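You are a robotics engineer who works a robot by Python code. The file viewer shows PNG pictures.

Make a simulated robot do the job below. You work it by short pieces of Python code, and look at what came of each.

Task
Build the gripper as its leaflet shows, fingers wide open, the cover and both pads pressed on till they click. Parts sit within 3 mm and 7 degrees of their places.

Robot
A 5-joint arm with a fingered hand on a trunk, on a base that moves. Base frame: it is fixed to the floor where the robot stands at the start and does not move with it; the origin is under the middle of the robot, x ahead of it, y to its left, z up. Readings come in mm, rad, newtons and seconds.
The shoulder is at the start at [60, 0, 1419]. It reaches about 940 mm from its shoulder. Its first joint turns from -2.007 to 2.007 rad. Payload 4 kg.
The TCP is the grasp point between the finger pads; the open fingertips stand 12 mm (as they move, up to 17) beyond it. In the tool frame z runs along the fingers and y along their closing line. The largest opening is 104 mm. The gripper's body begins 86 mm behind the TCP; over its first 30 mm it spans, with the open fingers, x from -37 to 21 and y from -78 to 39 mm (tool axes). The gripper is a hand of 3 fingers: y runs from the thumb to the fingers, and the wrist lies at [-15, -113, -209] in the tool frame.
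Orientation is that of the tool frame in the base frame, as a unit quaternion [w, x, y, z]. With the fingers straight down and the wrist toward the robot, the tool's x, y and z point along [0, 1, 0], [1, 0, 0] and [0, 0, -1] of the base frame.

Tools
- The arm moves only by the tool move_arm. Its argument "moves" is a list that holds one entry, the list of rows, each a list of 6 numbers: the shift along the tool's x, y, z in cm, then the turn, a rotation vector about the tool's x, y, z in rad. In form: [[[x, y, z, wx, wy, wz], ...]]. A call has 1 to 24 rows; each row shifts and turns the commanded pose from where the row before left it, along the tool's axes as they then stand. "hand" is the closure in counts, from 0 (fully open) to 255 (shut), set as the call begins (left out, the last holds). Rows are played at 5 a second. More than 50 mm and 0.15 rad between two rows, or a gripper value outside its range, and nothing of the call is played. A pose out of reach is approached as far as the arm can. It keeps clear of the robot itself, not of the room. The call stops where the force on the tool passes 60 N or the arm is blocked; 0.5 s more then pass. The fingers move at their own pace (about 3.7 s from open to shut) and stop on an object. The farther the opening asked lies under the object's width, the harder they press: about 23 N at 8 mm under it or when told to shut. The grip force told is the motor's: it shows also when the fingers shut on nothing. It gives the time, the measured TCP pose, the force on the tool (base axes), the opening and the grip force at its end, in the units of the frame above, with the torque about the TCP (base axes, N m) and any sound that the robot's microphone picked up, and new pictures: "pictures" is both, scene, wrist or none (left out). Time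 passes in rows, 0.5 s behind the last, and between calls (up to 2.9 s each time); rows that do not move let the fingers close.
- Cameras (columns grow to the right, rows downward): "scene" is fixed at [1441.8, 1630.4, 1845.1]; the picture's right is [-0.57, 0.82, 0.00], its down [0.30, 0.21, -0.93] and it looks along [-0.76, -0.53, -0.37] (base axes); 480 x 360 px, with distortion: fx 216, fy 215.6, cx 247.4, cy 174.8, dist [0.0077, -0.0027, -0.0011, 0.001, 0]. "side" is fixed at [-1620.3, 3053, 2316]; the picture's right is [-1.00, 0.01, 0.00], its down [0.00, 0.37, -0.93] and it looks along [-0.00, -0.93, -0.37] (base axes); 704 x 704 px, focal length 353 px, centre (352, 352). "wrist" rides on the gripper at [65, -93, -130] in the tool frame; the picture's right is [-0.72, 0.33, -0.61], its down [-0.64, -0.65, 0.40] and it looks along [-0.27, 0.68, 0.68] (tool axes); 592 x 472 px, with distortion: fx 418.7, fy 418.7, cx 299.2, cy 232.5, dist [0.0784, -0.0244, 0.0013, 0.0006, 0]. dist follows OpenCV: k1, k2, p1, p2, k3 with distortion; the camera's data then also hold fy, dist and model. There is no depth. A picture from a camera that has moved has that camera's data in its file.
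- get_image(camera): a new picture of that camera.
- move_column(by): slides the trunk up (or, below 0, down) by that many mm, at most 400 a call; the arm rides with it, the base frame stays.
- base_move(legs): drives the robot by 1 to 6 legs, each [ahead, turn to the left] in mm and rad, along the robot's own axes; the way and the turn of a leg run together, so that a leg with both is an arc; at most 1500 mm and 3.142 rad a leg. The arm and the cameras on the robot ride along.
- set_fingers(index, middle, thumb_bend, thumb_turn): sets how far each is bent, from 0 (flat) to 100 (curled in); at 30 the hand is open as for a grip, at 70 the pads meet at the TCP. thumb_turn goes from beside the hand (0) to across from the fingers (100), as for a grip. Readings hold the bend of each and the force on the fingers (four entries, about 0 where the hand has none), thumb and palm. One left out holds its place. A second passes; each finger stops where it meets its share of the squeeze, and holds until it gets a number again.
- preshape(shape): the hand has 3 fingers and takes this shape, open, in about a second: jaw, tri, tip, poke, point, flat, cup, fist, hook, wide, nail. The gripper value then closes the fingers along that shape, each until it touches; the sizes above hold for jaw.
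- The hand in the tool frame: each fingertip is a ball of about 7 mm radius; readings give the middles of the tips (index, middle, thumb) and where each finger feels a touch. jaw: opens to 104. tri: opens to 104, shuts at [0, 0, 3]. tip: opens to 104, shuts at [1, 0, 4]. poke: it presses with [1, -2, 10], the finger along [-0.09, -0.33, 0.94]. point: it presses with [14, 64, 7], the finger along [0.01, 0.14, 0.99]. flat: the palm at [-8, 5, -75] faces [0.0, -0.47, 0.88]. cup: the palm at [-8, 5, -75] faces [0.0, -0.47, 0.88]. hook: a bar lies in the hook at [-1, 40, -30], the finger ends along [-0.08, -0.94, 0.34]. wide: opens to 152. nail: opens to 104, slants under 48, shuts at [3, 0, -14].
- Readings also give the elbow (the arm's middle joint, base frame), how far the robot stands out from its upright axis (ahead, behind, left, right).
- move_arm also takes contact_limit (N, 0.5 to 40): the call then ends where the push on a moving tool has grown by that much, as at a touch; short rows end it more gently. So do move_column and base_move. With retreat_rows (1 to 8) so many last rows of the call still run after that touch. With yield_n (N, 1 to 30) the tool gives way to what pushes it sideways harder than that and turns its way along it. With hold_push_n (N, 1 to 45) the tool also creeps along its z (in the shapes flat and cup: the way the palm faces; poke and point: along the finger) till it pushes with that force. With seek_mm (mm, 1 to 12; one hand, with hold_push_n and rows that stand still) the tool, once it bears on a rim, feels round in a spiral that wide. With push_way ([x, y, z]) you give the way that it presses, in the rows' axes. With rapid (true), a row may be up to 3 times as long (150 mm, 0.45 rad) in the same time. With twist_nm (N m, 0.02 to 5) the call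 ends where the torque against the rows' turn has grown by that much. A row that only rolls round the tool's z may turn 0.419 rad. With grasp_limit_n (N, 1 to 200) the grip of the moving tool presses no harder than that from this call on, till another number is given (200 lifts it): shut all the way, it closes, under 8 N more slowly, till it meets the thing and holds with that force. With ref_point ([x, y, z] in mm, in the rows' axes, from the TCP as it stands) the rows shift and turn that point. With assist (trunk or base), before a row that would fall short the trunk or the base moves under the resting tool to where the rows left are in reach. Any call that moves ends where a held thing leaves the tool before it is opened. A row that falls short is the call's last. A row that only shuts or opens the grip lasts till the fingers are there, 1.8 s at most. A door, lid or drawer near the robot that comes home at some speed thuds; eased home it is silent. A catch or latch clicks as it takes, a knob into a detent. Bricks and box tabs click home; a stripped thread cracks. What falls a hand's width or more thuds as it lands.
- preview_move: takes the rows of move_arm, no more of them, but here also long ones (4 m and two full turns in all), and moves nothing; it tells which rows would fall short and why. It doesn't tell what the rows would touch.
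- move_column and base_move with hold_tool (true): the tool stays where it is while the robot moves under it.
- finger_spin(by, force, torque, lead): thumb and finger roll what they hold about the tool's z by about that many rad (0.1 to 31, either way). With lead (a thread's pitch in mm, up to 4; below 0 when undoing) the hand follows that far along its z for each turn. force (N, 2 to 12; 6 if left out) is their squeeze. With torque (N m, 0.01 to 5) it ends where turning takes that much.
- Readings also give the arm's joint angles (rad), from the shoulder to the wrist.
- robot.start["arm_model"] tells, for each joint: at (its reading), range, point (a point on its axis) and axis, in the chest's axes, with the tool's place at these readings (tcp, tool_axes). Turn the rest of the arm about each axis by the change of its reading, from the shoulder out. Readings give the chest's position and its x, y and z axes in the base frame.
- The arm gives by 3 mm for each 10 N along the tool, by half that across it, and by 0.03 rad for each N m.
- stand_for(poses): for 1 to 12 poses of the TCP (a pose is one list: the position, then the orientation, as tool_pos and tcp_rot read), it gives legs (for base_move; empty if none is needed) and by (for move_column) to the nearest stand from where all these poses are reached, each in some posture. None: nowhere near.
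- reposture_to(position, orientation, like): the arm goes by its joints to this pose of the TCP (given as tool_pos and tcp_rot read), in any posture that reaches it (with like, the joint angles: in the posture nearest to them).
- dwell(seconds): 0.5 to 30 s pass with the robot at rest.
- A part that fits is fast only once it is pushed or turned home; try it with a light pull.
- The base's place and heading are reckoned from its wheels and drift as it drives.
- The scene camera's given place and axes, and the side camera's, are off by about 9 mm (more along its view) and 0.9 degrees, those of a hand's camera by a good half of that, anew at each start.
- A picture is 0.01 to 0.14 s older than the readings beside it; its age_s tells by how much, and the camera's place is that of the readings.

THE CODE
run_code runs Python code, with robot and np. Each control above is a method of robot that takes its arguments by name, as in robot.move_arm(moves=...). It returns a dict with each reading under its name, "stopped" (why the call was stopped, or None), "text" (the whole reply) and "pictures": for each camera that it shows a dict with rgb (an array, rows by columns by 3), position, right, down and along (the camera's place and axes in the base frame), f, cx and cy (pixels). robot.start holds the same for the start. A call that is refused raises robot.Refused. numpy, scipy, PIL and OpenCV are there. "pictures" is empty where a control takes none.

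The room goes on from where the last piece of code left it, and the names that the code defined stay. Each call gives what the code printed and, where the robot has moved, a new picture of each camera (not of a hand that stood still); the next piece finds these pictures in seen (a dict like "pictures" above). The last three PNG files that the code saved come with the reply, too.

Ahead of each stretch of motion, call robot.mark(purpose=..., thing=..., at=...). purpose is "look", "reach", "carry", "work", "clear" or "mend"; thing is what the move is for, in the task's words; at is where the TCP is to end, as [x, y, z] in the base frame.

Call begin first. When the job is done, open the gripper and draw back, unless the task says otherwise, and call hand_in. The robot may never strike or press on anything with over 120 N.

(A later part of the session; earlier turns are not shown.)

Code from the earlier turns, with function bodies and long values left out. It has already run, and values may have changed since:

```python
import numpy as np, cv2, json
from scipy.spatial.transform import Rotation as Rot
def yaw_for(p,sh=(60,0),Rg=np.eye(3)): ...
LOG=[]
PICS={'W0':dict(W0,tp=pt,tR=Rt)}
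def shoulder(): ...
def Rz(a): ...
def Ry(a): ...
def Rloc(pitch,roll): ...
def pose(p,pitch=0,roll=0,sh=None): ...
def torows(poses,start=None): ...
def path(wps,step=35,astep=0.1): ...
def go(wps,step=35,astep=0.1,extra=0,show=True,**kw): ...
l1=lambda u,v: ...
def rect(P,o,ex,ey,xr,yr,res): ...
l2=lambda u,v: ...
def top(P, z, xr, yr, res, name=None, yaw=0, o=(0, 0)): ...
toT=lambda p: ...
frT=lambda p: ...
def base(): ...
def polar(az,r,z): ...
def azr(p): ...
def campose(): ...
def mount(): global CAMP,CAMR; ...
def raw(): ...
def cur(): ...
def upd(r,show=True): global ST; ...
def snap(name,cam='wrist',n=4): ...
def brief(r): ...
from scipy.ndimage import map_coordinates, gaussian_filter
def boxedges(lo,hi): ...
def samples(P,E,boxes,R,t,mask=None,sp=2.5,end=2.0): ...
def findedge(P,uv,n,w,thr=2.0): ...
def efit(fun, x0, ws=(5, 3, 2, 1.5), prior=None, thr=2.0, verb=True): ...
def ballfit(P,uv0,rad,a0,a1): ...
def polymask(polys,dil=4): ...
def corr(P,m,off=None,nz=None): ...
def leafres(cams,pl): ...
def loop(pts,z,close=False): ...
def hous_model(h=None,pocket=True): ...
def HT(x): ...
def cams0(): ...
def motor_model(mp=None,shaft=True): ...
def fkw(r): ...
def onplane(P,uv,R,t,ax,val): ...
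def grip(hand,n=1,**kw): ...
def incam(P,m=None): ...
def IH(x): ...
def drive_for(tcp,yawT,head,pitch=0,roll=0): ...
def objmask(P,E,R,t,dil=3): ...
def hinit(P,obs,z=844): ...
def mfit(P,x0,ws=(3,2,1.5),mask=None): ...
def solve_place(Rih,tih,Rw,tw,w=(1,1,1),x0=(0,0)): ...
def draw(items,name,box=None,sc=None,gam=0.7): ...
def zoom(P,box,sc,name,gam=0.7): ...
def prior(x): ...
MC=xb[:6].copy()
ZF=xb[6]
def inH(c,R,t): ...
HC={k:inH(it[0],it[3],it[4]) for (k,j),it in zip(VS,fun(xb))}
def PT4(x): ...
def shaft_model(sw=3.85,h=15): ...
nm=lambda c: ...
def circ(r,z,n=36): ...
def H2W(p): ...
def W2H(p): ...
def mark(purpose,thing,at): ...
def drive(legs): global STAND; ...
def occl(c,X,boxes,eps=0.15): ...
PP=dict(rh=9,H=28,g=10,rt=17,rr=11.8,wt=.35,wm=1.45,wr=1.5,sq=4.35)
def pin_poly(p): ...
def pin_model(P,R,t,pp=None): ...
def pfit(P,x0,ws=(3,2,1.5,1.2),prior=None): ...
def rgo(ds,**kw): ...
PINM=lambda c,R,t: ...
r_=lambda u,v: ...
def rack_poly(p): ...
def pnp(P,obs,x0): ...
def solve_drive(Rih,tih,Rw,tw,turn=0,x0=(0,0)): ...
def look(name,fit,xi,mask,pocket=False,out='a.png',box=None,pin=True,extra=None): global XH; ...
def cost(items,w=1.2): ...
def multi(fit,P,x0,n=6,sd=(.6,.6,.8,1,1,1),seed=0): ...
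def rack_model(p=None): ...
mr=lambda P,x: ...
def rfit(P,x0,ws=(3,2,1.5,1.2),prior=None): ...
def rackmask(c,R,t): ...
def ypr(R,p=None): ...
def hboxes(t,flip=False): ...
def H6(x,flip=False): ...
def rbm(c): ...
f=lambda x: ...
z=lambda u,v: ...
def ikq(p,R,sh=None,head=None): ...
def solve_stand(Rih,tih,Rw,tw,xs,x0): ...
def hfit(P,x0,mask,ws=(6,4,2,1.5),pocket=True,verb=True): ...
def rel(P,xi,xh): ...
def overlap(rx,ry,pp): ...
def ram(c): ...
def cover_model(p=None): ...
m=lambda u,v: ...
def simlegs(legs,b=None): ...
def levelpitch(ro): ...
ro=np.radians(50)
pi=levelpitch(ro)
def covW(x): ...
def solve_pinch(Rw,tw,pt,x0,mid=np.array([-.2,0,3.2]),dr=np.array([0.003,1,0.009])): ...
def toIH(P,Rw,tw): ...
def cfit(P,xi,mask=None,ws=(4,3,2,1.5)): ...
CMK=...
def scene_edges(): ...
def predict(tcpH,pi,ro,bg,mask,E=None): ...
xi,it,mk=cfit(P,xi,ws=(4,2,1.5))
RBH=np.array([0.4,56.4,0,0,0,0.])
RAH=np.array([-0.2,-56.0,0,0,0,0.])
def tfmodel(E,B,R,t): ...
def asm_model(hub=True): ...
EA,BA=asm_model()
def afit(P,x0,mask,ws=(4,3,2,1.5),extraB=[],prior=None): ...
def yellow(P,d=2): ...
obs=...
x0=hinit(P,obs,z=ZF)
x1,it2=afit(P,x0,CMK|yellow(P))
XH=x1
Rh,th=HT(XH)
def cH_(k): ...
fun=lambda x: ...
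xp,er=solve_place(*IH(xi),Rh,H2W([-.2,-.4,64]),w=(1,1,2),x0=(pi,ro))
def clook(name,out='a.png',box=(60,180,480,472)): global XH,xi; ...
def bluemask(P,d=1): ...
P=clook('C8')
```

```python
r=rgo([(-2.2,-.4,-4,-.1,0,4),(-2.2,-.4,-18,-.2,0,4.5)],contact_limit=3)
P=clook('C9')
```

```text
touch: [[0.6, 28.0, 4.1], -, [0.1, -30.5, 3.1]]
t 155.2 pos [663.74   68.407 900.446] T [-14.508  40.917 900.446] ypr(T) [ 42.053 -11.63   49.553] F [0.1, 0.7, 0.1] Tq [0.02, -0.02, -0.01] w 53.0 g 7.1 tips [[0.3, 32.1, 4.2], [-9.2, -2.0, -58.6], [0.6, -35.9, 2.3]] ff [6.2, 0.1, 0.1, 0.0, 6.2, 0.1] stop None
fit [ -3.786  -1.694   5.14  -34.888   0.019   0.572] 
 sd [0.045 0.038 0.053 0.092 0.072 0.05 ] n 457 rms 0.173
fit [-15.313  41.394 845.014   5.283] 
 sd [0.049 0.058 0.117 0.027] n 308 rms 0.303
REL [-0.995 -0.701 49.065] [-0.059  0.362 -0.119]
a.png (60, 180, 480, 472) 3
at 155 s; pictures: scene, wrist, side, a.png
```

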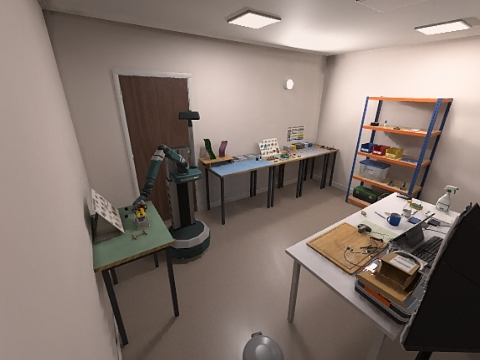

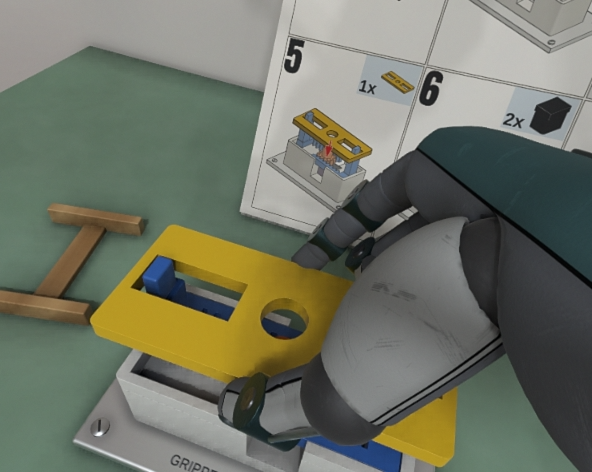

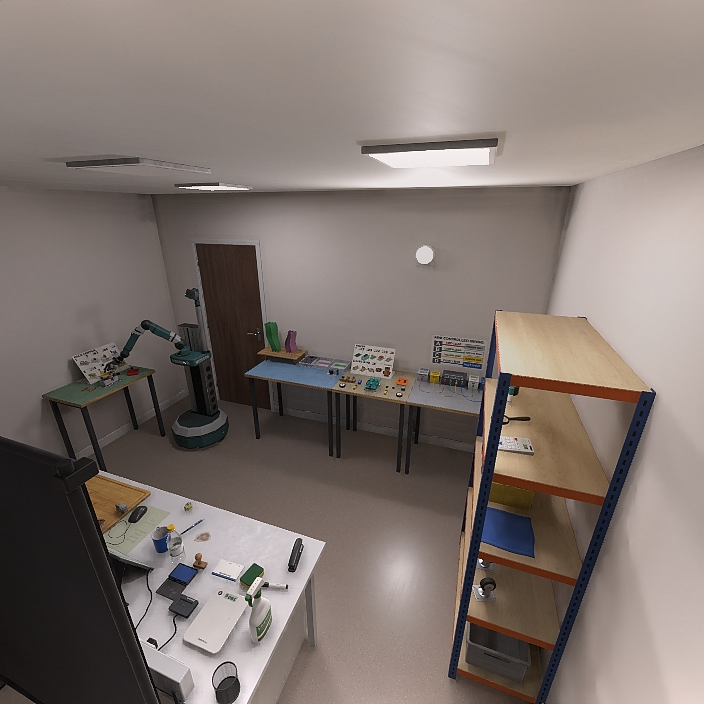

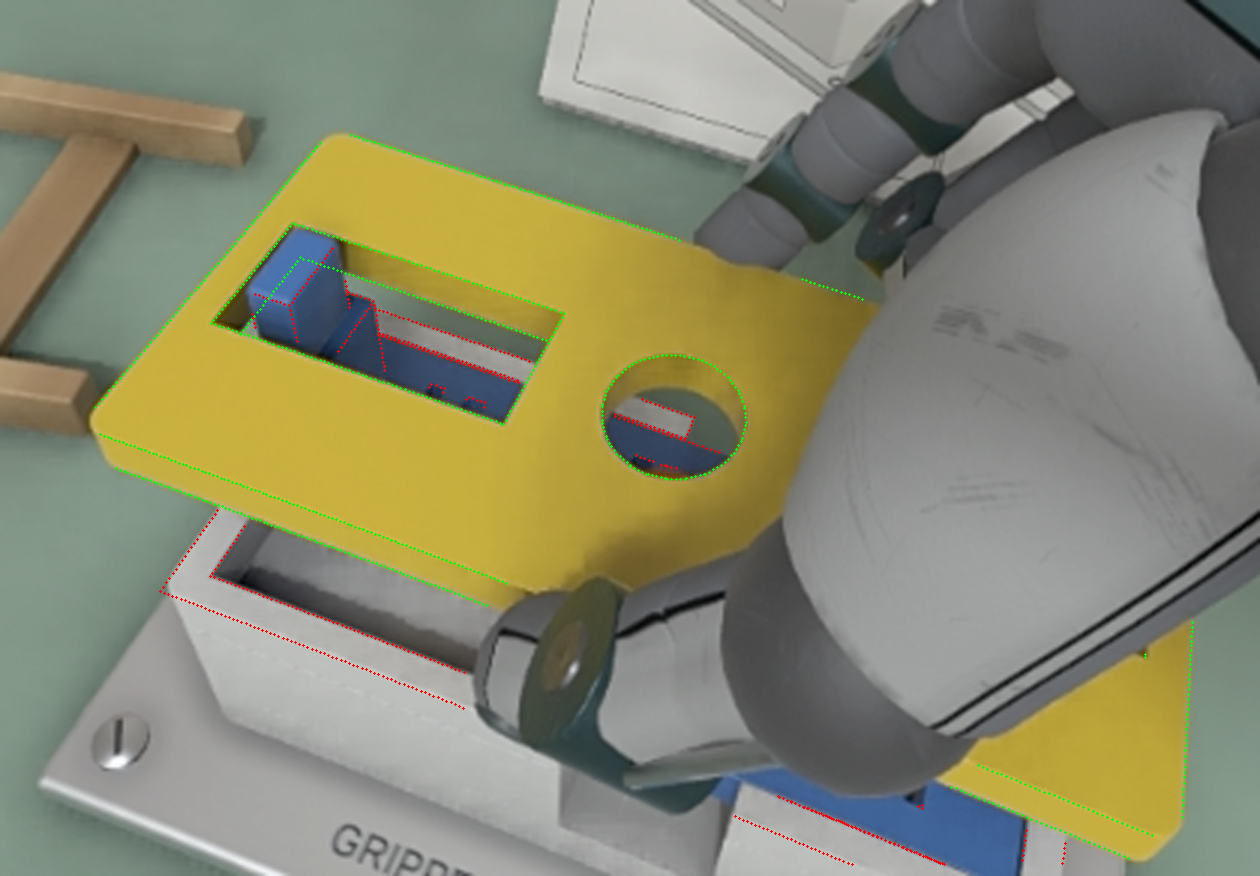

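```python
import io,contextlib
def amulti(P,x0,mask,n=8,sd=(.8,.6,1.2,.2),seed=0):
    rg=np.random.default_rng(seed);out=[]
    for i in range(n):
        with contextlib.redirect_stdout(io.StringIO()): x,it=afit(P,np.array(x0)+(i>0)*rg.normal(size=4)*sd,mask,ws=(4,3,2,2,1.5,1.5))
        out.append((cost(it),x,it))
    out.sort(key=lambda o:-o[0]);return out
for k in('C8','C9'):
    Pk=PICS[k];o=amulti(Pk,XH+[0,.7,0,0],CMK|yellow(Pk),n=6)
    for a in o: print(k,round(a[0],3),a[1],*rel(Pk,xi,a[1]))
XH=o[0][1];draw(o[0][2],'a.png',box=(100,230,420,472))
```

```text
C8 0.806 [-15.289  42.762 844.944   5.288] [ 2.2    0.099 66.118] [-0.117  0.425 -0.179]
C8 0.806 [-15.289  42.762 844.944   5.288] [ 2.2    0.099 66.118] [-0.117  0.425 -0.179]
C8 0.806 [-15.289  42.762 844.944   5.288] [ 2.2    0.099 66.118] [-0.117  0.425 -0.179]
C8 0.806 [-15.289  42.762 844.944   5.288] [ 2.2    0.099 66.118] [-0.117  0.425 -0.179]
C8 0.806 [-15.289  42.762 844.944   5.288] [ 2.2    0.099 66.118] [-0.117  0.425 -0.179]
C8 0.327 [-18.335  42.602 845.088   6.127] [ 5.246 -0.1   65.974] [-0.114  0.426 -1.018]
C9 0.647 [-15.355  41.385 845.09    5.301] [-0.953 -0.696 48.99 ] [-0.059  0.362 -0.138]
C9 0.647 [-15.355  41.385 845.09    5.301] [-0.953 -0.696 48.99 ] [-0.059  0.362 -0.138]
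C9 0.647 [-15.355  41.385 845.09    5.301] [-0.953 -0.696 48.99 ] [-0.059  0.362 -0.138]
C9 0.647 [-15.355  41.385 845.09    5.301] [-0.953 -0.696 48.99 ] [-0.059  0.362 -0.138]
C9 0.647 [-15.355  41.385 845.09    5.301] [-0.953 -0.696 48.99 ] [-0.059  0.362 -0.138]
C9 0.329 [-19.454  40.981 845.115   5.195] [ 3.167 -0.667 48.965] [-0.059  0.362 -0.031]
a.png (100, 230, 420, 472) 4
at 155 s; pictures: a.png
```

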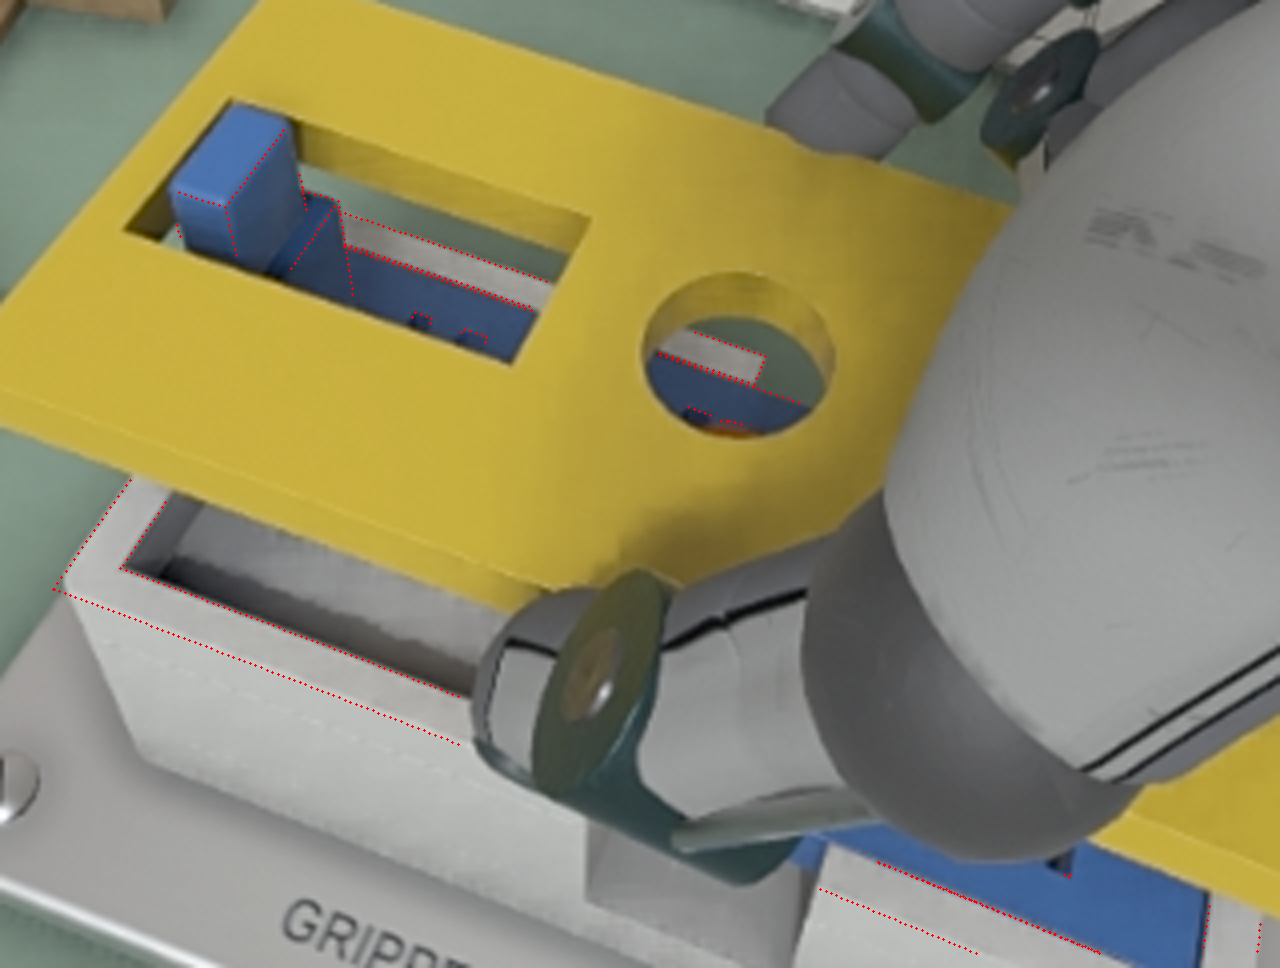

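```python
r=rgo([(1.0,.75,-2.5,-.1,0,3),(1.0,.75,-10,-.1,0,2.5)],contact_limit=3)
P=clook('C10')
```

```text
touch: [[-0.2, 28.3, 3.0], -, [-0.2, -30.0, 2.8]]
t 156.4 pos [664.81   69.522 888.074] T [-13.897  42.336 888.074] ypr(T) [ 42.011 -11.978  49.349] F [-0.3, -0.6, -0.2] Tq [-0.01, -0.02, 0.01] w 53.0 g 7.4 tips [[0.3, 32.1, 4.2], [-9.2, -2.0, -58.6], [0.6, -35.9, 2.3]] ff [6.1, 0.0, 0.0, 0.1, 6.3, 0.0] stop None
fit [ -3.791  -1.689   5.133 -35.024   0.17    0.507] 
 sd [0.045 0.04  0.054 0.098 0.077 0.055] n 446 rms 0.234
fit [-14.511  42.464 842.896   5.083] 
 sd [0.052 0.064 0.126 0.027] n 300 rms 0.313
REL [-1.105 -0.341 38.804] [-0.108  0.153  0.157]
a.png (60, 180, 480, 472) 3
at 156 s; pictures: scene, wrist, side, a.png
```

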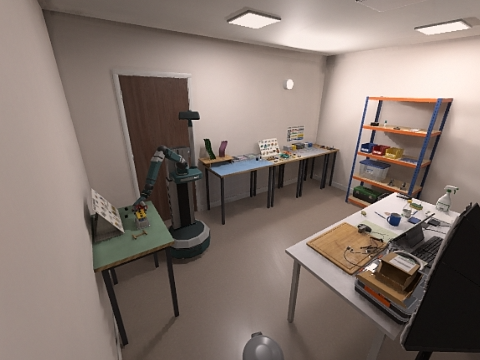

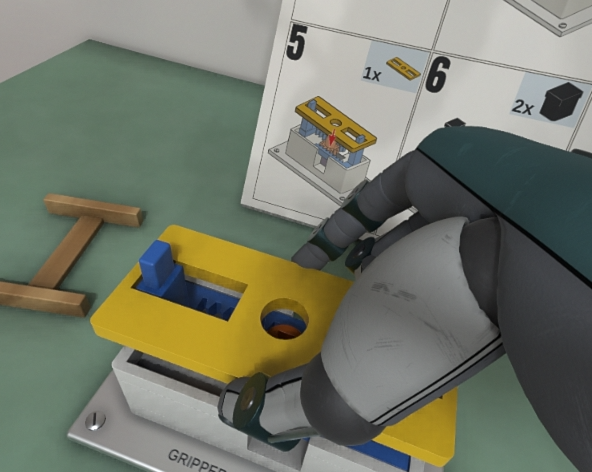

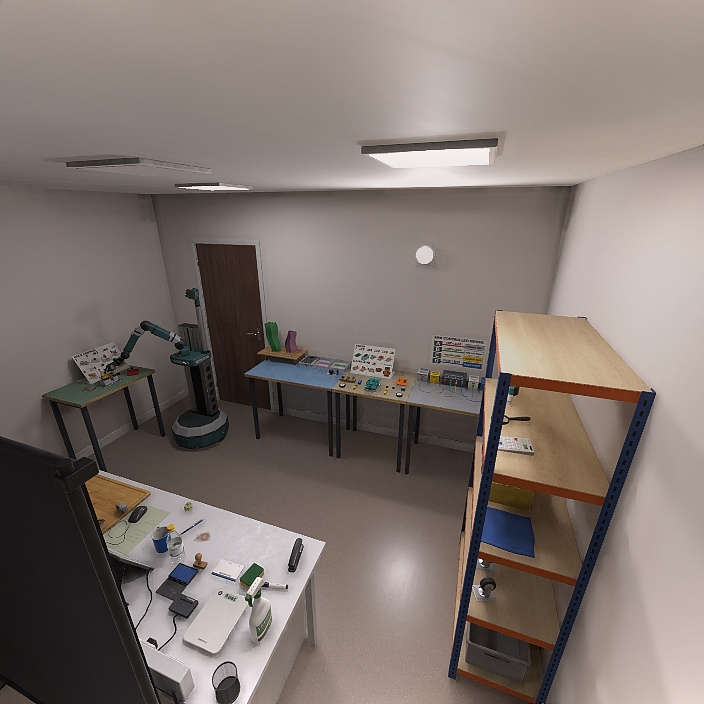

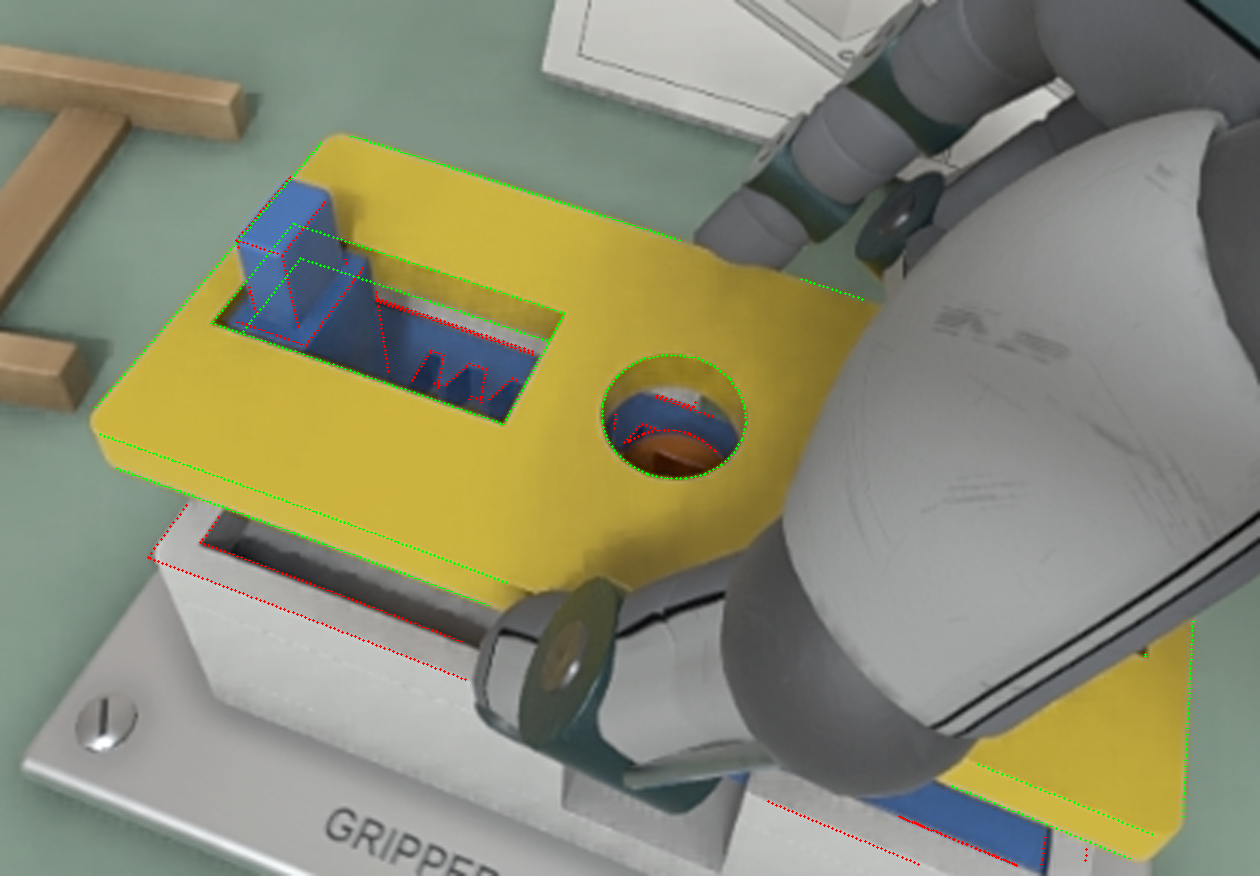

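```python
def bluemask(P,d=2):
    r=P['rgb'].astype(float);m=((r[...,2]>1.6*r[...,0])&(r[...,2]>30)).astype(np.uint8);m[:,190:]=0
    return cv2.dilate(m,np.ones((2*d+1,2*d+1),np.uint8))
r=rgo([(.8,0,-9,0,0,3)],contact_limit=3)
P=clook('C11',box=(100,200,340,400))
```

```text
touch: [[0.5, 28.1, 4.0], -, [-0.9, -29.6, 2.9]]
t 157.6 pos [663.658  70.967 879.062] T [-15.482  43.287 879.062] ypr(T) [ 42.182 -11.95   49.482] F [0.1, -0.6, -1.1] Tq [0.03, 0.01, -0.02] w 53.0 g 6.9 tips [[0.3, 32.1, 4.2], [-9.2, -2.0, -58.6], [0.6, -35.9, 2.3]] ff [6.2, 0.0, 0.1, 0.1, 6.3, 0.1] stop None
fit [ -3.787  -1.719   5.112 -35.024   0.179   0.475] 
 sd [0.046 0.041 0.056 0.107 0.08  0.061] n 381 rms 0.229
fit [-15.228  43.243 842.618   6.138] 
 sd [0.102 0.138 0.268 0.098] n 217 rms 0.33
REL [-1.996 -0.06  30.091] [-0.044  0.254 -0.842]
a.png (100, 200, 340, 400) 5
at 158 s; pictures: scene, wrist, side, a.png
```

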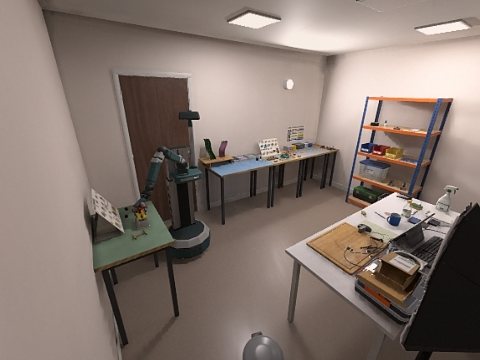

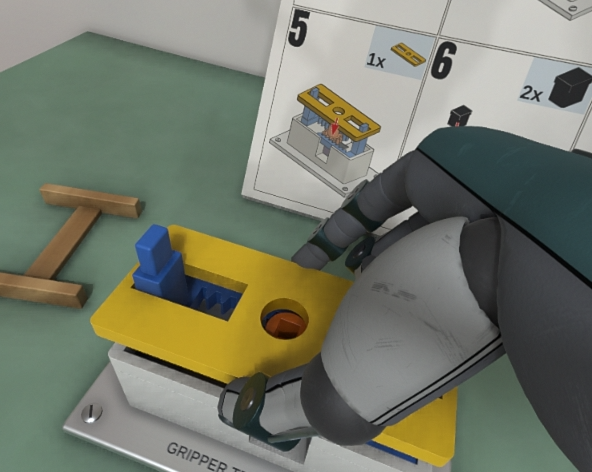

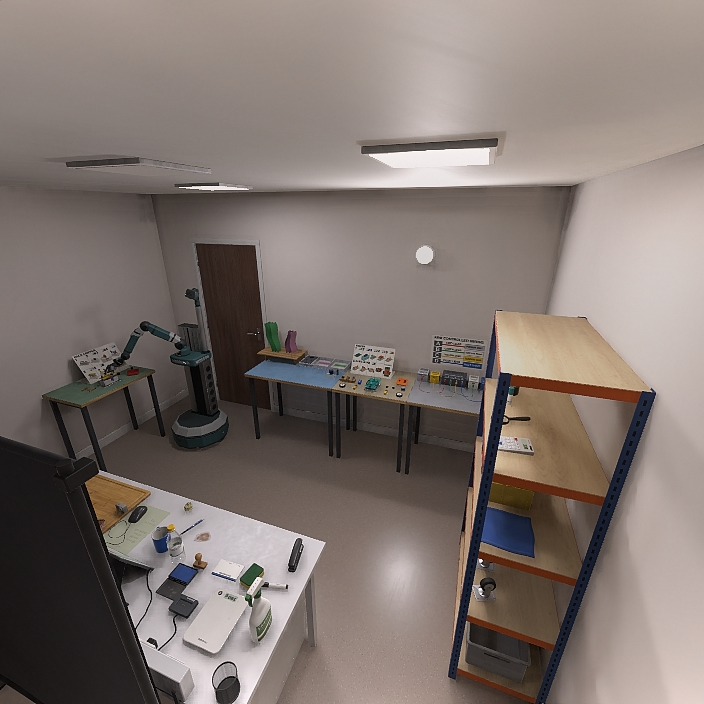

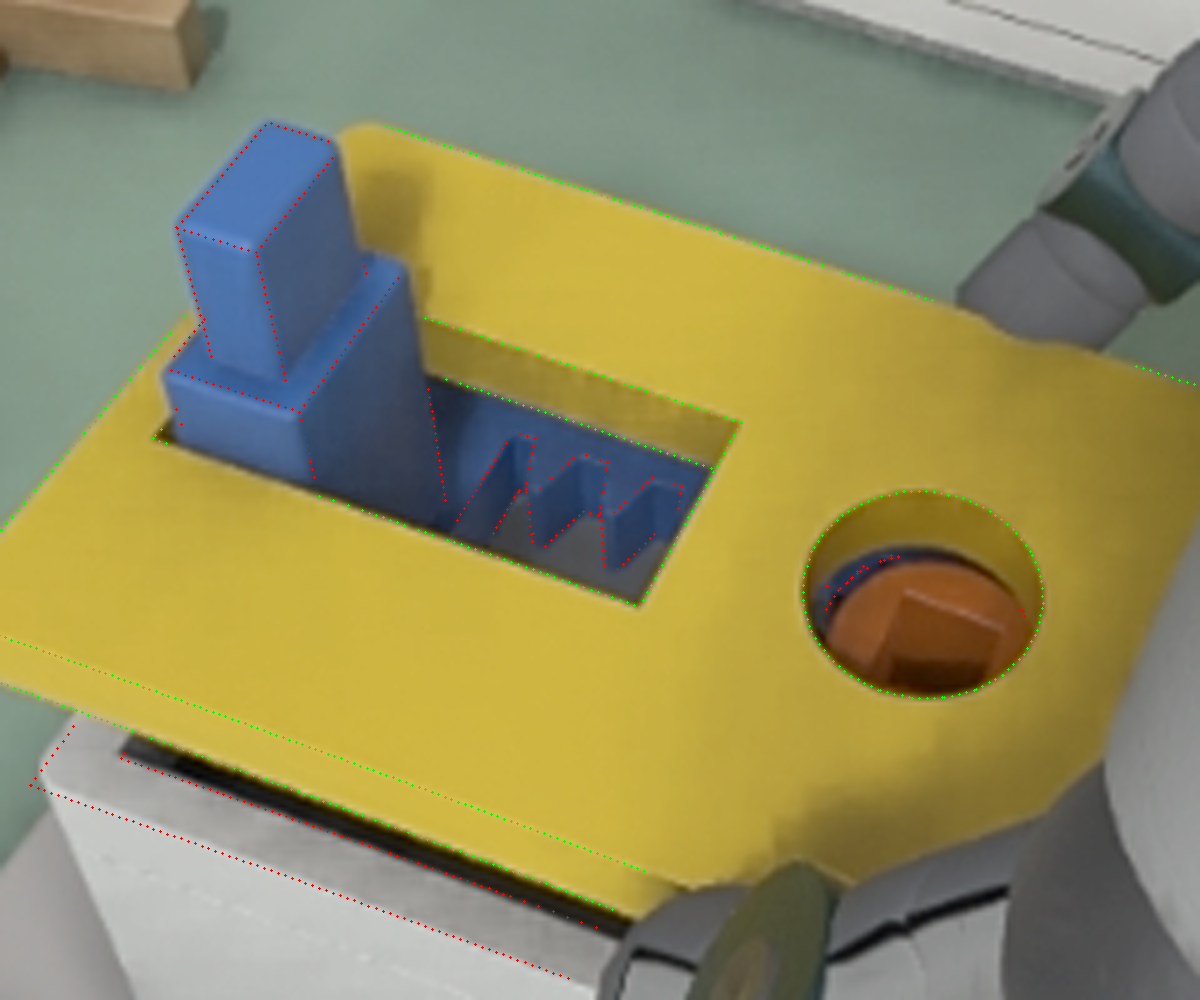

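```python
xi=np.array([-3.786,-1.694,5.14,-34.888,0.019,0.572])
cC=inH(incam(dict(P,mask=CMK|yellow(P,0))),*IH(xi))
for z in(-2,-2.7,-3.5):
    fun=lambda x:[(cC,circ(9.05,0,48),[],np.eye(3),np.r_[x,z])];x=efit(fun,[0,-.7],ws=(2,1.5,1))
draw(fun(x),'a.png',box=(250,290,320,350))
cC2=inH(incam(dict(P,mask=CMK)),*IH(xi))
b1=((-8.49,-5.9,38),(8.49,5.9,44.06));b2=((-6.14,-3.27,44.06),(6.14,3.27,59.3))
Ep=[e for e in boxedges(*b1) if max(e[0][2],e[1][2])>40]+[e for e in boxedges(*b2) if max(e[0][2],e[1][2])>46]
fun=lambda x:[(cC2,Ep,[b1,b2],np.eye(3),x)];x=efit(fun,[1,56.5,-30],ws=(3,2,1.5))
fun=lambda x:[(cC2,Ep,[b1,b2],np.eye(3),np.r_[x,-29.8])];x=efit(fun,[1,56.5],ws=(3,2,1.5))
x,it=afit(P,[-16,43,842.8,5.2],CMK|yellow(P),prior=lambda x:[(x[3]-5.25)*20]);print(rel(P,xi,x));draw(it,'b.png',box=(90,210,440,472))
```

```text
fit [ 0.676 -1.407] 
 sd [0.118 0.12 ] n 19 rms 0.201
fit [ 1.151 -1.295] 
 sd [0.12  0.113] n 18 rms 0.176
fit [-0.489 -0.294] 
 sd [0.253 0.282] n 7 rms 0.198
a.png (250, 290, 320, 350) 12
fit [ -0.79   54.496 -26.803] 
 sd [0.344 0.307 0.503] n 100 rms 0.286
fit [ 1.14  56.348] 
 sd [0.055 0.052] n 99 rms 0.322
fit [-14.917  44.312 840.241   5.253] 
 sd [0.089 0.115 0.225 0.018] n 258 rms 0.287
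(array([-2.376, -1.111, 32.445]), array([0.09 , 0.074, 0.086]))
b.png (90, 210, 440, 472) 3
at 158 s; pictures: a.png, b.png
```

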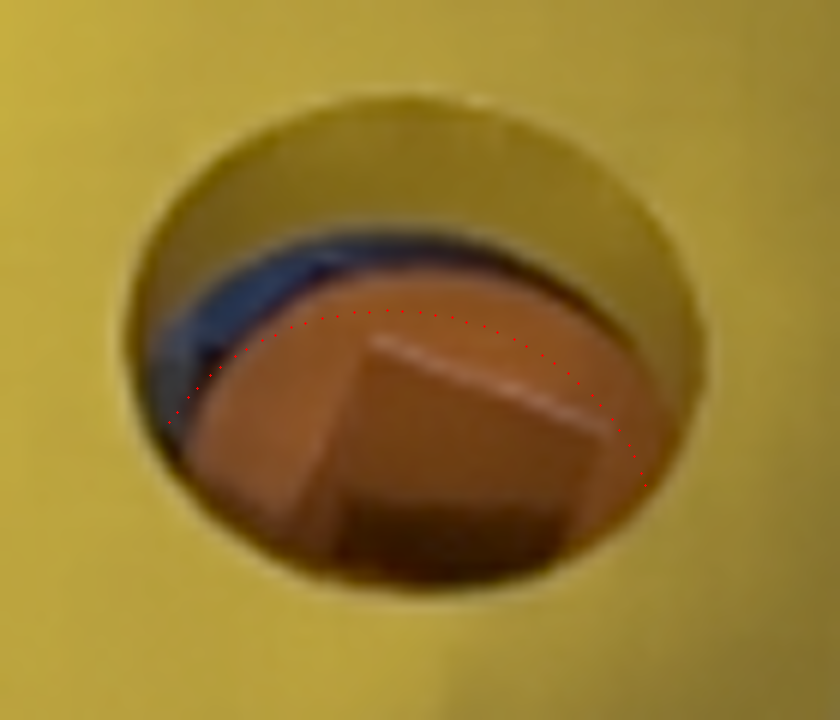

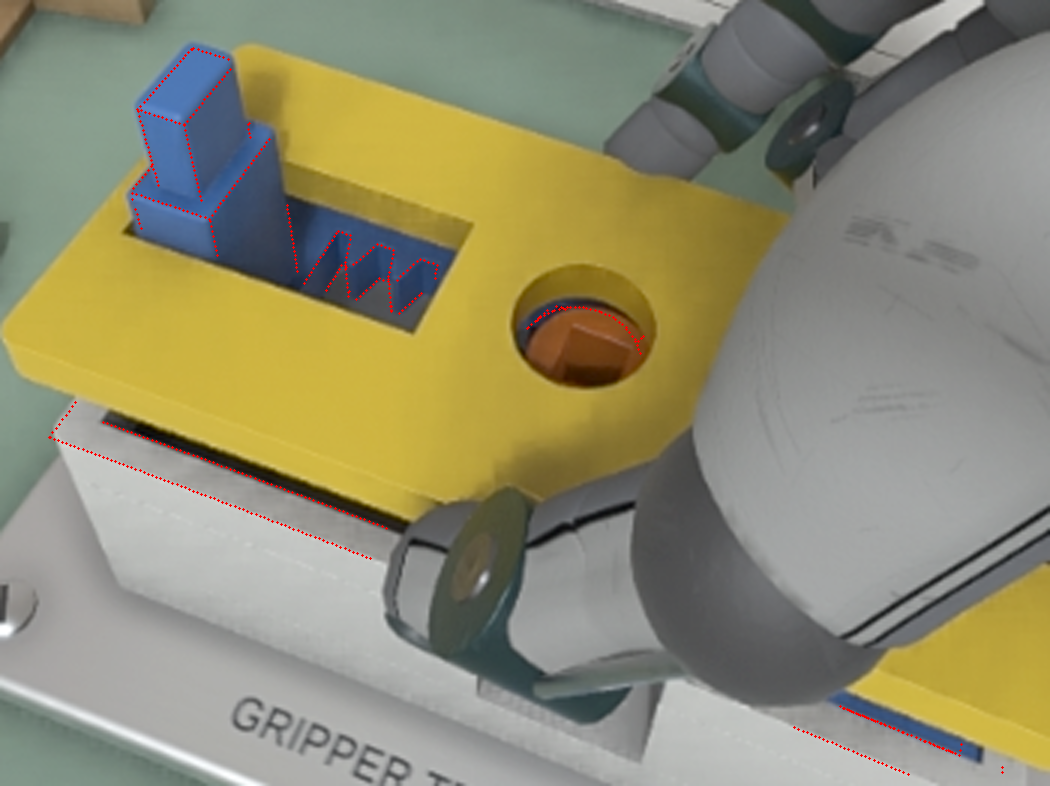

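```python
XH=np.array([-15.3,42.8,843.5,5.25])
r=rgo([(.5,-.85,-.7,0,0,3),(.5,-.85,-8,0,0,2)],contact_limit=3)
P=snap('C12');xi,it,mk=cfit(P,xi,mask=CMK|bluemask(P),ws=(4,2,1.5));zoom(P,(80,190,340,400),5,'a.png')
```

```text
touch: [[0.4, 27.7, 4.3], -, [-0.3, -30.0, 3.6]]
   stopped in row 4: the force on the tool changed by as much as was asked; the commanded pose now lies on the row's line, as far along as the tool got
t 158.9 pos [665.097  69.929 877.173] T [-13.771  42.818 877.173] ypr(T) [ 41.91  -11.969  49.324] F [0.4, -0.1, -0.9] Tq [-0.01, 0.01, 0.0] w 53.1 g 7.1 tips [[0.3, 32.1, 4.2], [-9.2, -2.0, -58.6], [-0.7, -36.1, 2.4]] ff [6.8, 0.0, 0.0, 0.1, 6.8, 0.0] stop stopped in row 4: the force on the tool changed by as much as was asked; the commanded pose now lies on the row's line, as far along as the tool got
fit [ -4.093  -1.743   5.    -36.167   0.082   1.131] 
 sd [0.046 0.041 0.056 0.111 0.08  0.063] n 378 rms 0.23
at 159 s; pictures: scene, wrist, side, a.png
```

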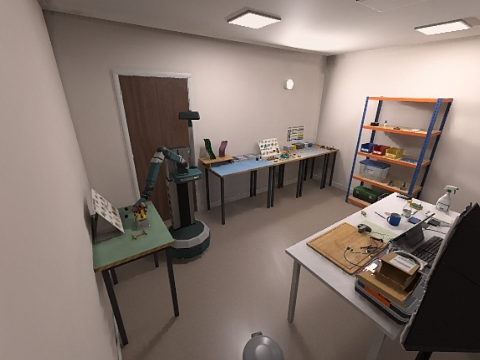

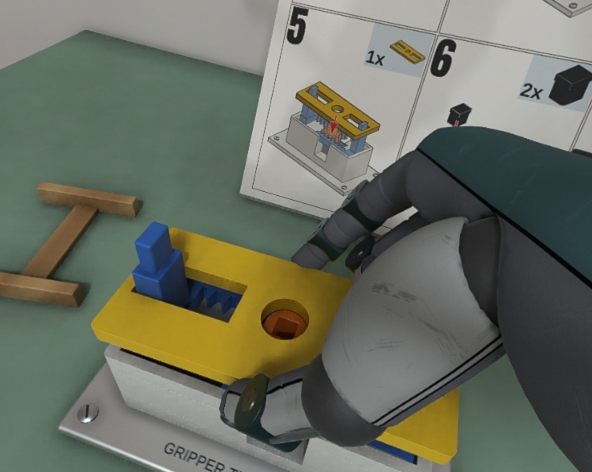

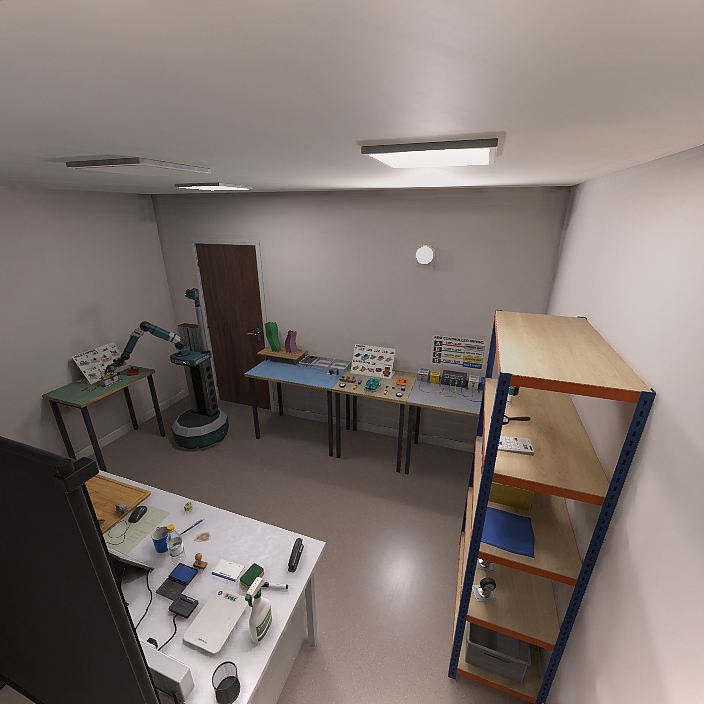

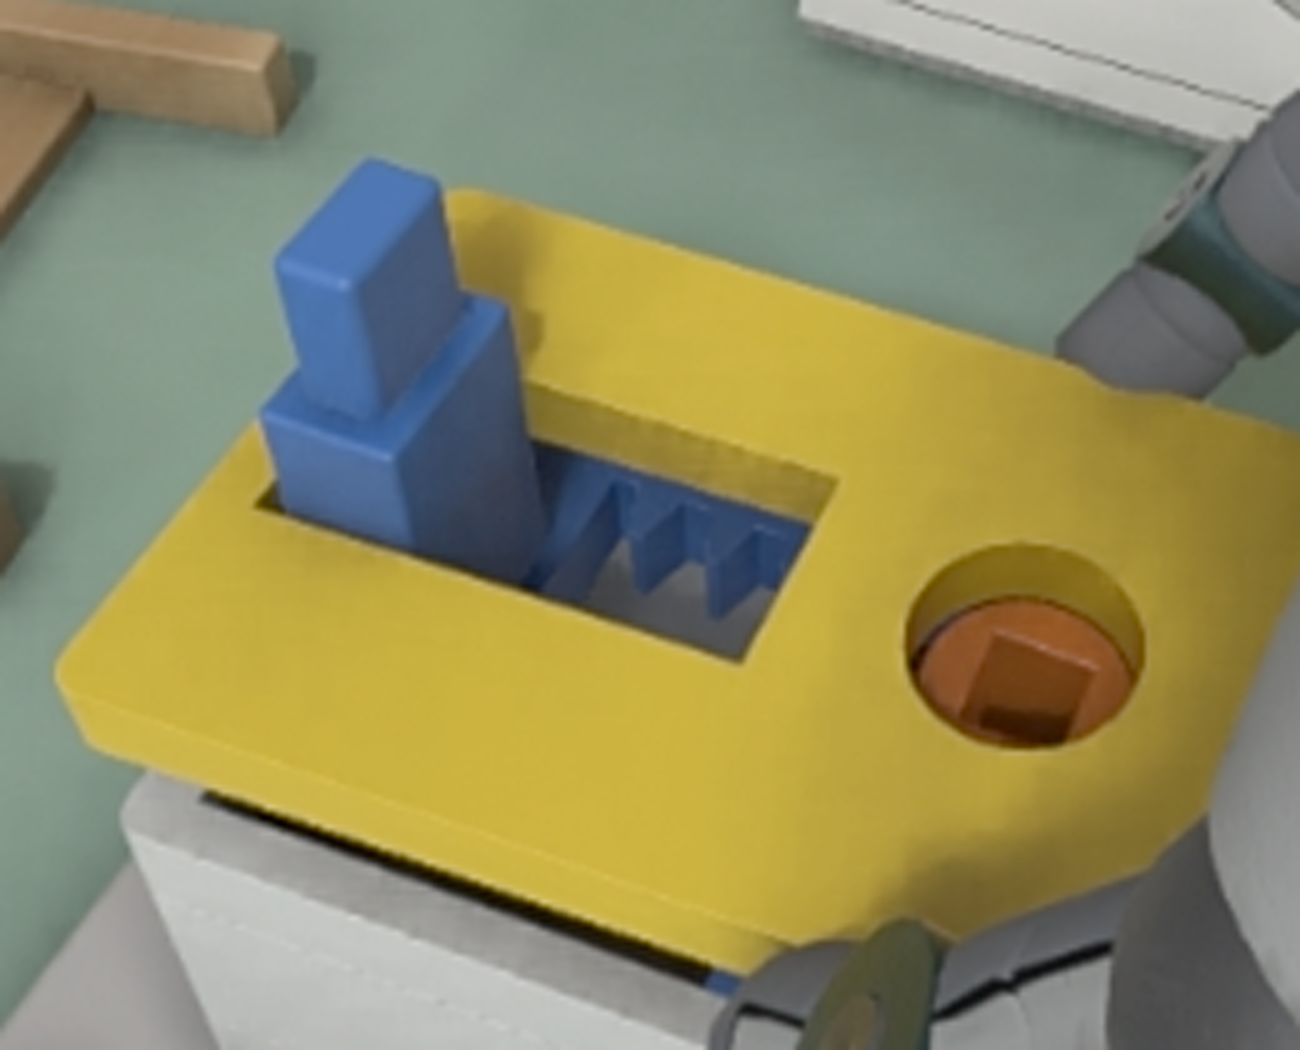

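```python
cC=inH(incam(dict(P,mask=CMK)),*IH(xi))
print(PP)
sq=PP['sq'];Es=loop([(-sq,sq),(sq,sq),(sq,-sq),(-sq,-sq)],0)
covB=[((-29,-20,0),(-9.63,20,7.8))]
for z in(0,-.5,-1):
    fun=lambda x:[(cC,Es,covB,Rz(np.radians(x[2])),np.r_[x[:2],z])];x=efit(fun,[0,-.7,1.5],ws=(2,1.5,1))
fun=lambda x:[(cC,Es,covB,Rz(np.radians(x[2])),np.r_[x[:2],0])];x=efit(fun,[0,-.7,1.5],ws=(2,1.5,1))
draw(fun(x)+[(cC,circ(9.63,0,24)+circ(9.63,7.8,24),[],np.eye(3),np.zeros(3)),(cC,circ(9.0,0,24),covB,np.eye(3),np.r_[x[:2],0])],'a.png',box=(255,292,315,346),sc=18)
zoom(P,(255,292,315,346),18,'b.png')
for z in(-27.1,-28):
    fun=lambda x:[(cC,Ep,[b1,b2],Rot.from_rotvec([.02,0,0]).as_matrix(),np.r_[x,z+1.1])];x=efit(fun,[1,57],ws=(3,2,1.5))
print(LOG[-1]['tool_pos'],LOG[-2]['tool_pos'],LOG[-3]['tool_pos'],LOG[-4]['tool_pos'])
```

```text
{'rh': np.float64(9.073087990964318), 'H': np.float64(27.716205776735926), 'g': np.float64(9.771227733148557), 'rt': np.float64(17.144406459381376), 'rr': np.float64(12.025617811619446), 'wt': np.float64(0.7007878755575907), 'wm': np.float64(1.782056658237995), 'wr': np.float64(1.5019164230498603), 'sq': np.float64(4.411693763893925)}
fit [ 0.264 -0.42  -2.531] 
 sd [0.096 0.086 1.602] n 21 rms 0.195
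fit [ 0.577 -0.36  -2.849] 
 sd [0.095 0.088 1.612] n 20 rms 0.193
fit [ 0.894 -0.281 -3.014] 
 sd [0.095 0.091 1.614] n 20 rms 0.2
fit [ 0.264 -0.42  -2.531] 
 sd [0.096 0.086 1.602] n 21 rms 0.195
a.png (255, 292, 315, 346) 18
fit [ 0.981 56.285] 
 sd [0.052 0.046] n 101 rms 0.295
fit [ 1.58  56.841] 
 sd [0.052 0.048] n 100 rms 0.314
[663.8, 68.6, 877.2] [664.8, 69.0, 880.1] [664.3, 70.1, 890.2] [663.5, 68.8, 900.5]
at 159 s; pictures: a.png, b.png
```

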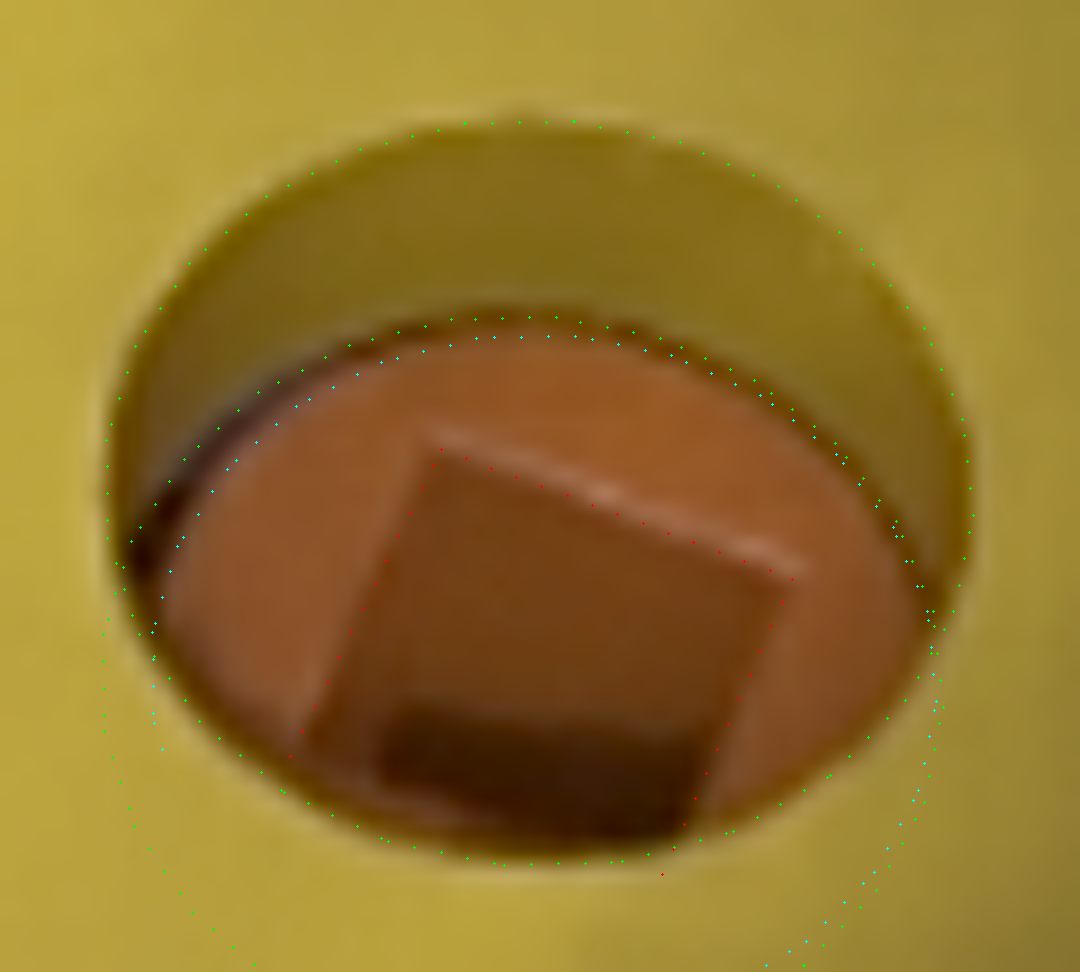

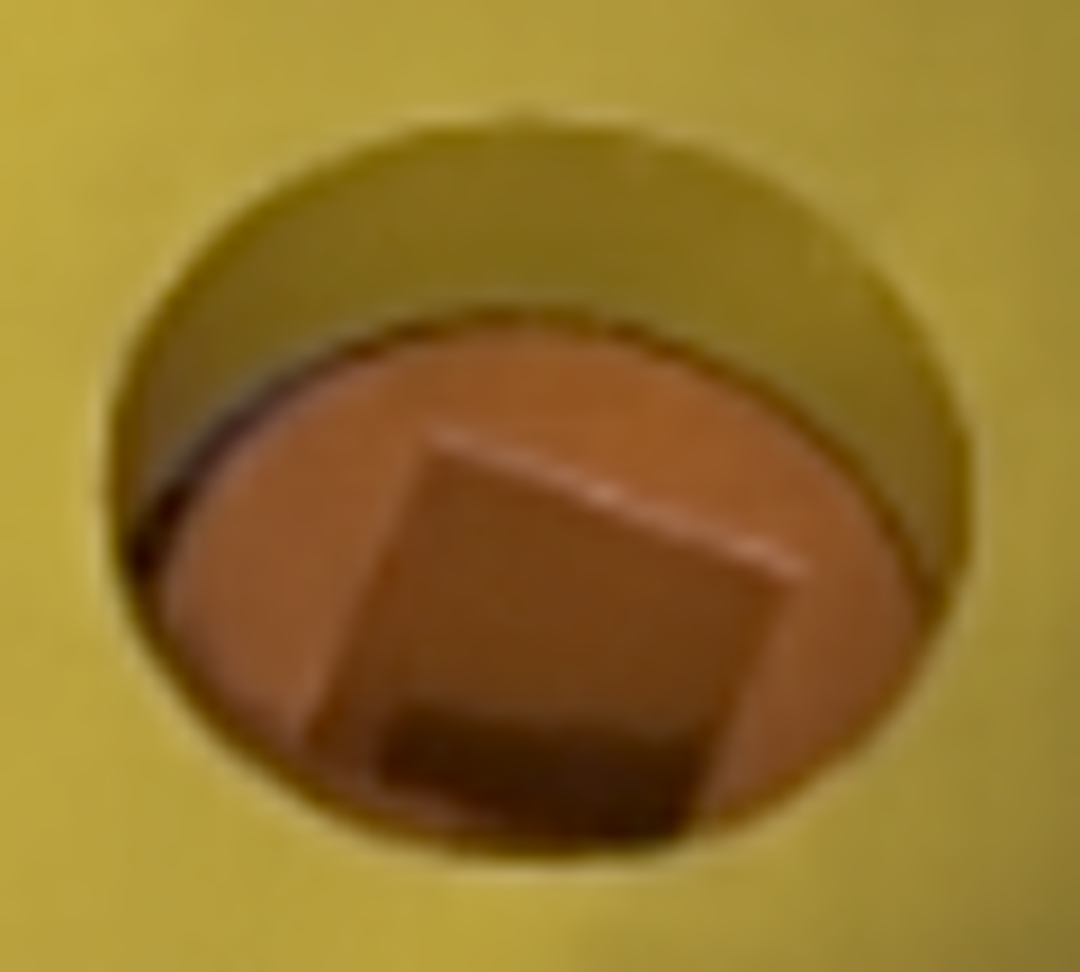

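```python
print(rel(P,xi,XH));Rh,th=HT(XH)
xp,er=solve_place(*IH(xi),Rh,H2W([0,-.7,20]),w=(1,1,2),x0=(pi,ro));print(np.degrees(xp[3:]),er,np.degrees(ypr(cur()[1])))
dp,dr=np.degrees(xp[3:]-np.array(ypr(cur()[1])[1:]));dp=np.clip(dp,-.5,.5);dr=np.clip(dr,0,1);print(dp,dr)
r=rgo([(.25,-.3,-.8,dp/2,dr/2,3),(.25,-.3,-3,dp,dr,1.2),(.25,-.3,-11,dp,dr,2.7)],contact_limit=3)
P=snap('C13');xi,it,mk=cfit(P,xi,mask=CMK|bluemask(P),ws=(4,2,1.5));zoom(P,(80,170,400,420),4,'a.png');print(rel(P,xi,XH))
```

```text
(array([-0.239, -0.6  , 27.234]), array([-1.273, -0.111,  0.466]))
[-12.643  50.427] [-0.199 -0.149 -0.07 ] [ 21.41  -11.969  49.324]
-0.5 1.0
   touch: [[0.4, 26.9, 4.2], -, [1.3, -29.9, 3.5]]
t 161.0 pos [665.05   70.105 866.82 ] T [-13.876  42.966 866.82 ] ypr(T) [ 42.019 -12.704  50.222] F [1.1, 0.0, -0.3] Tq [0.0, -0.02, -0.02] w 52.5 g 7.3 tips [[0.3, 32.1, 4.2], [-9.2, -2.0, -58.6], [0.2, -36.3, 3.4]] ff [7.0, 0.0, 0.0, 0.0, 6.9, 0.0] stop None
fit [ -3.538  -1.755   5.042 -35.153   0.471   0.252] 
 sd [0.05  0.04  0.055 0.119 0.077 0.062] n 372 rms 0.208
(array([-0.317,  0.157, 17.16 ]), array([ 0.731,  0.329, -0.718]))
at 161 s; pictures: scene, wrist, side, a.png
```

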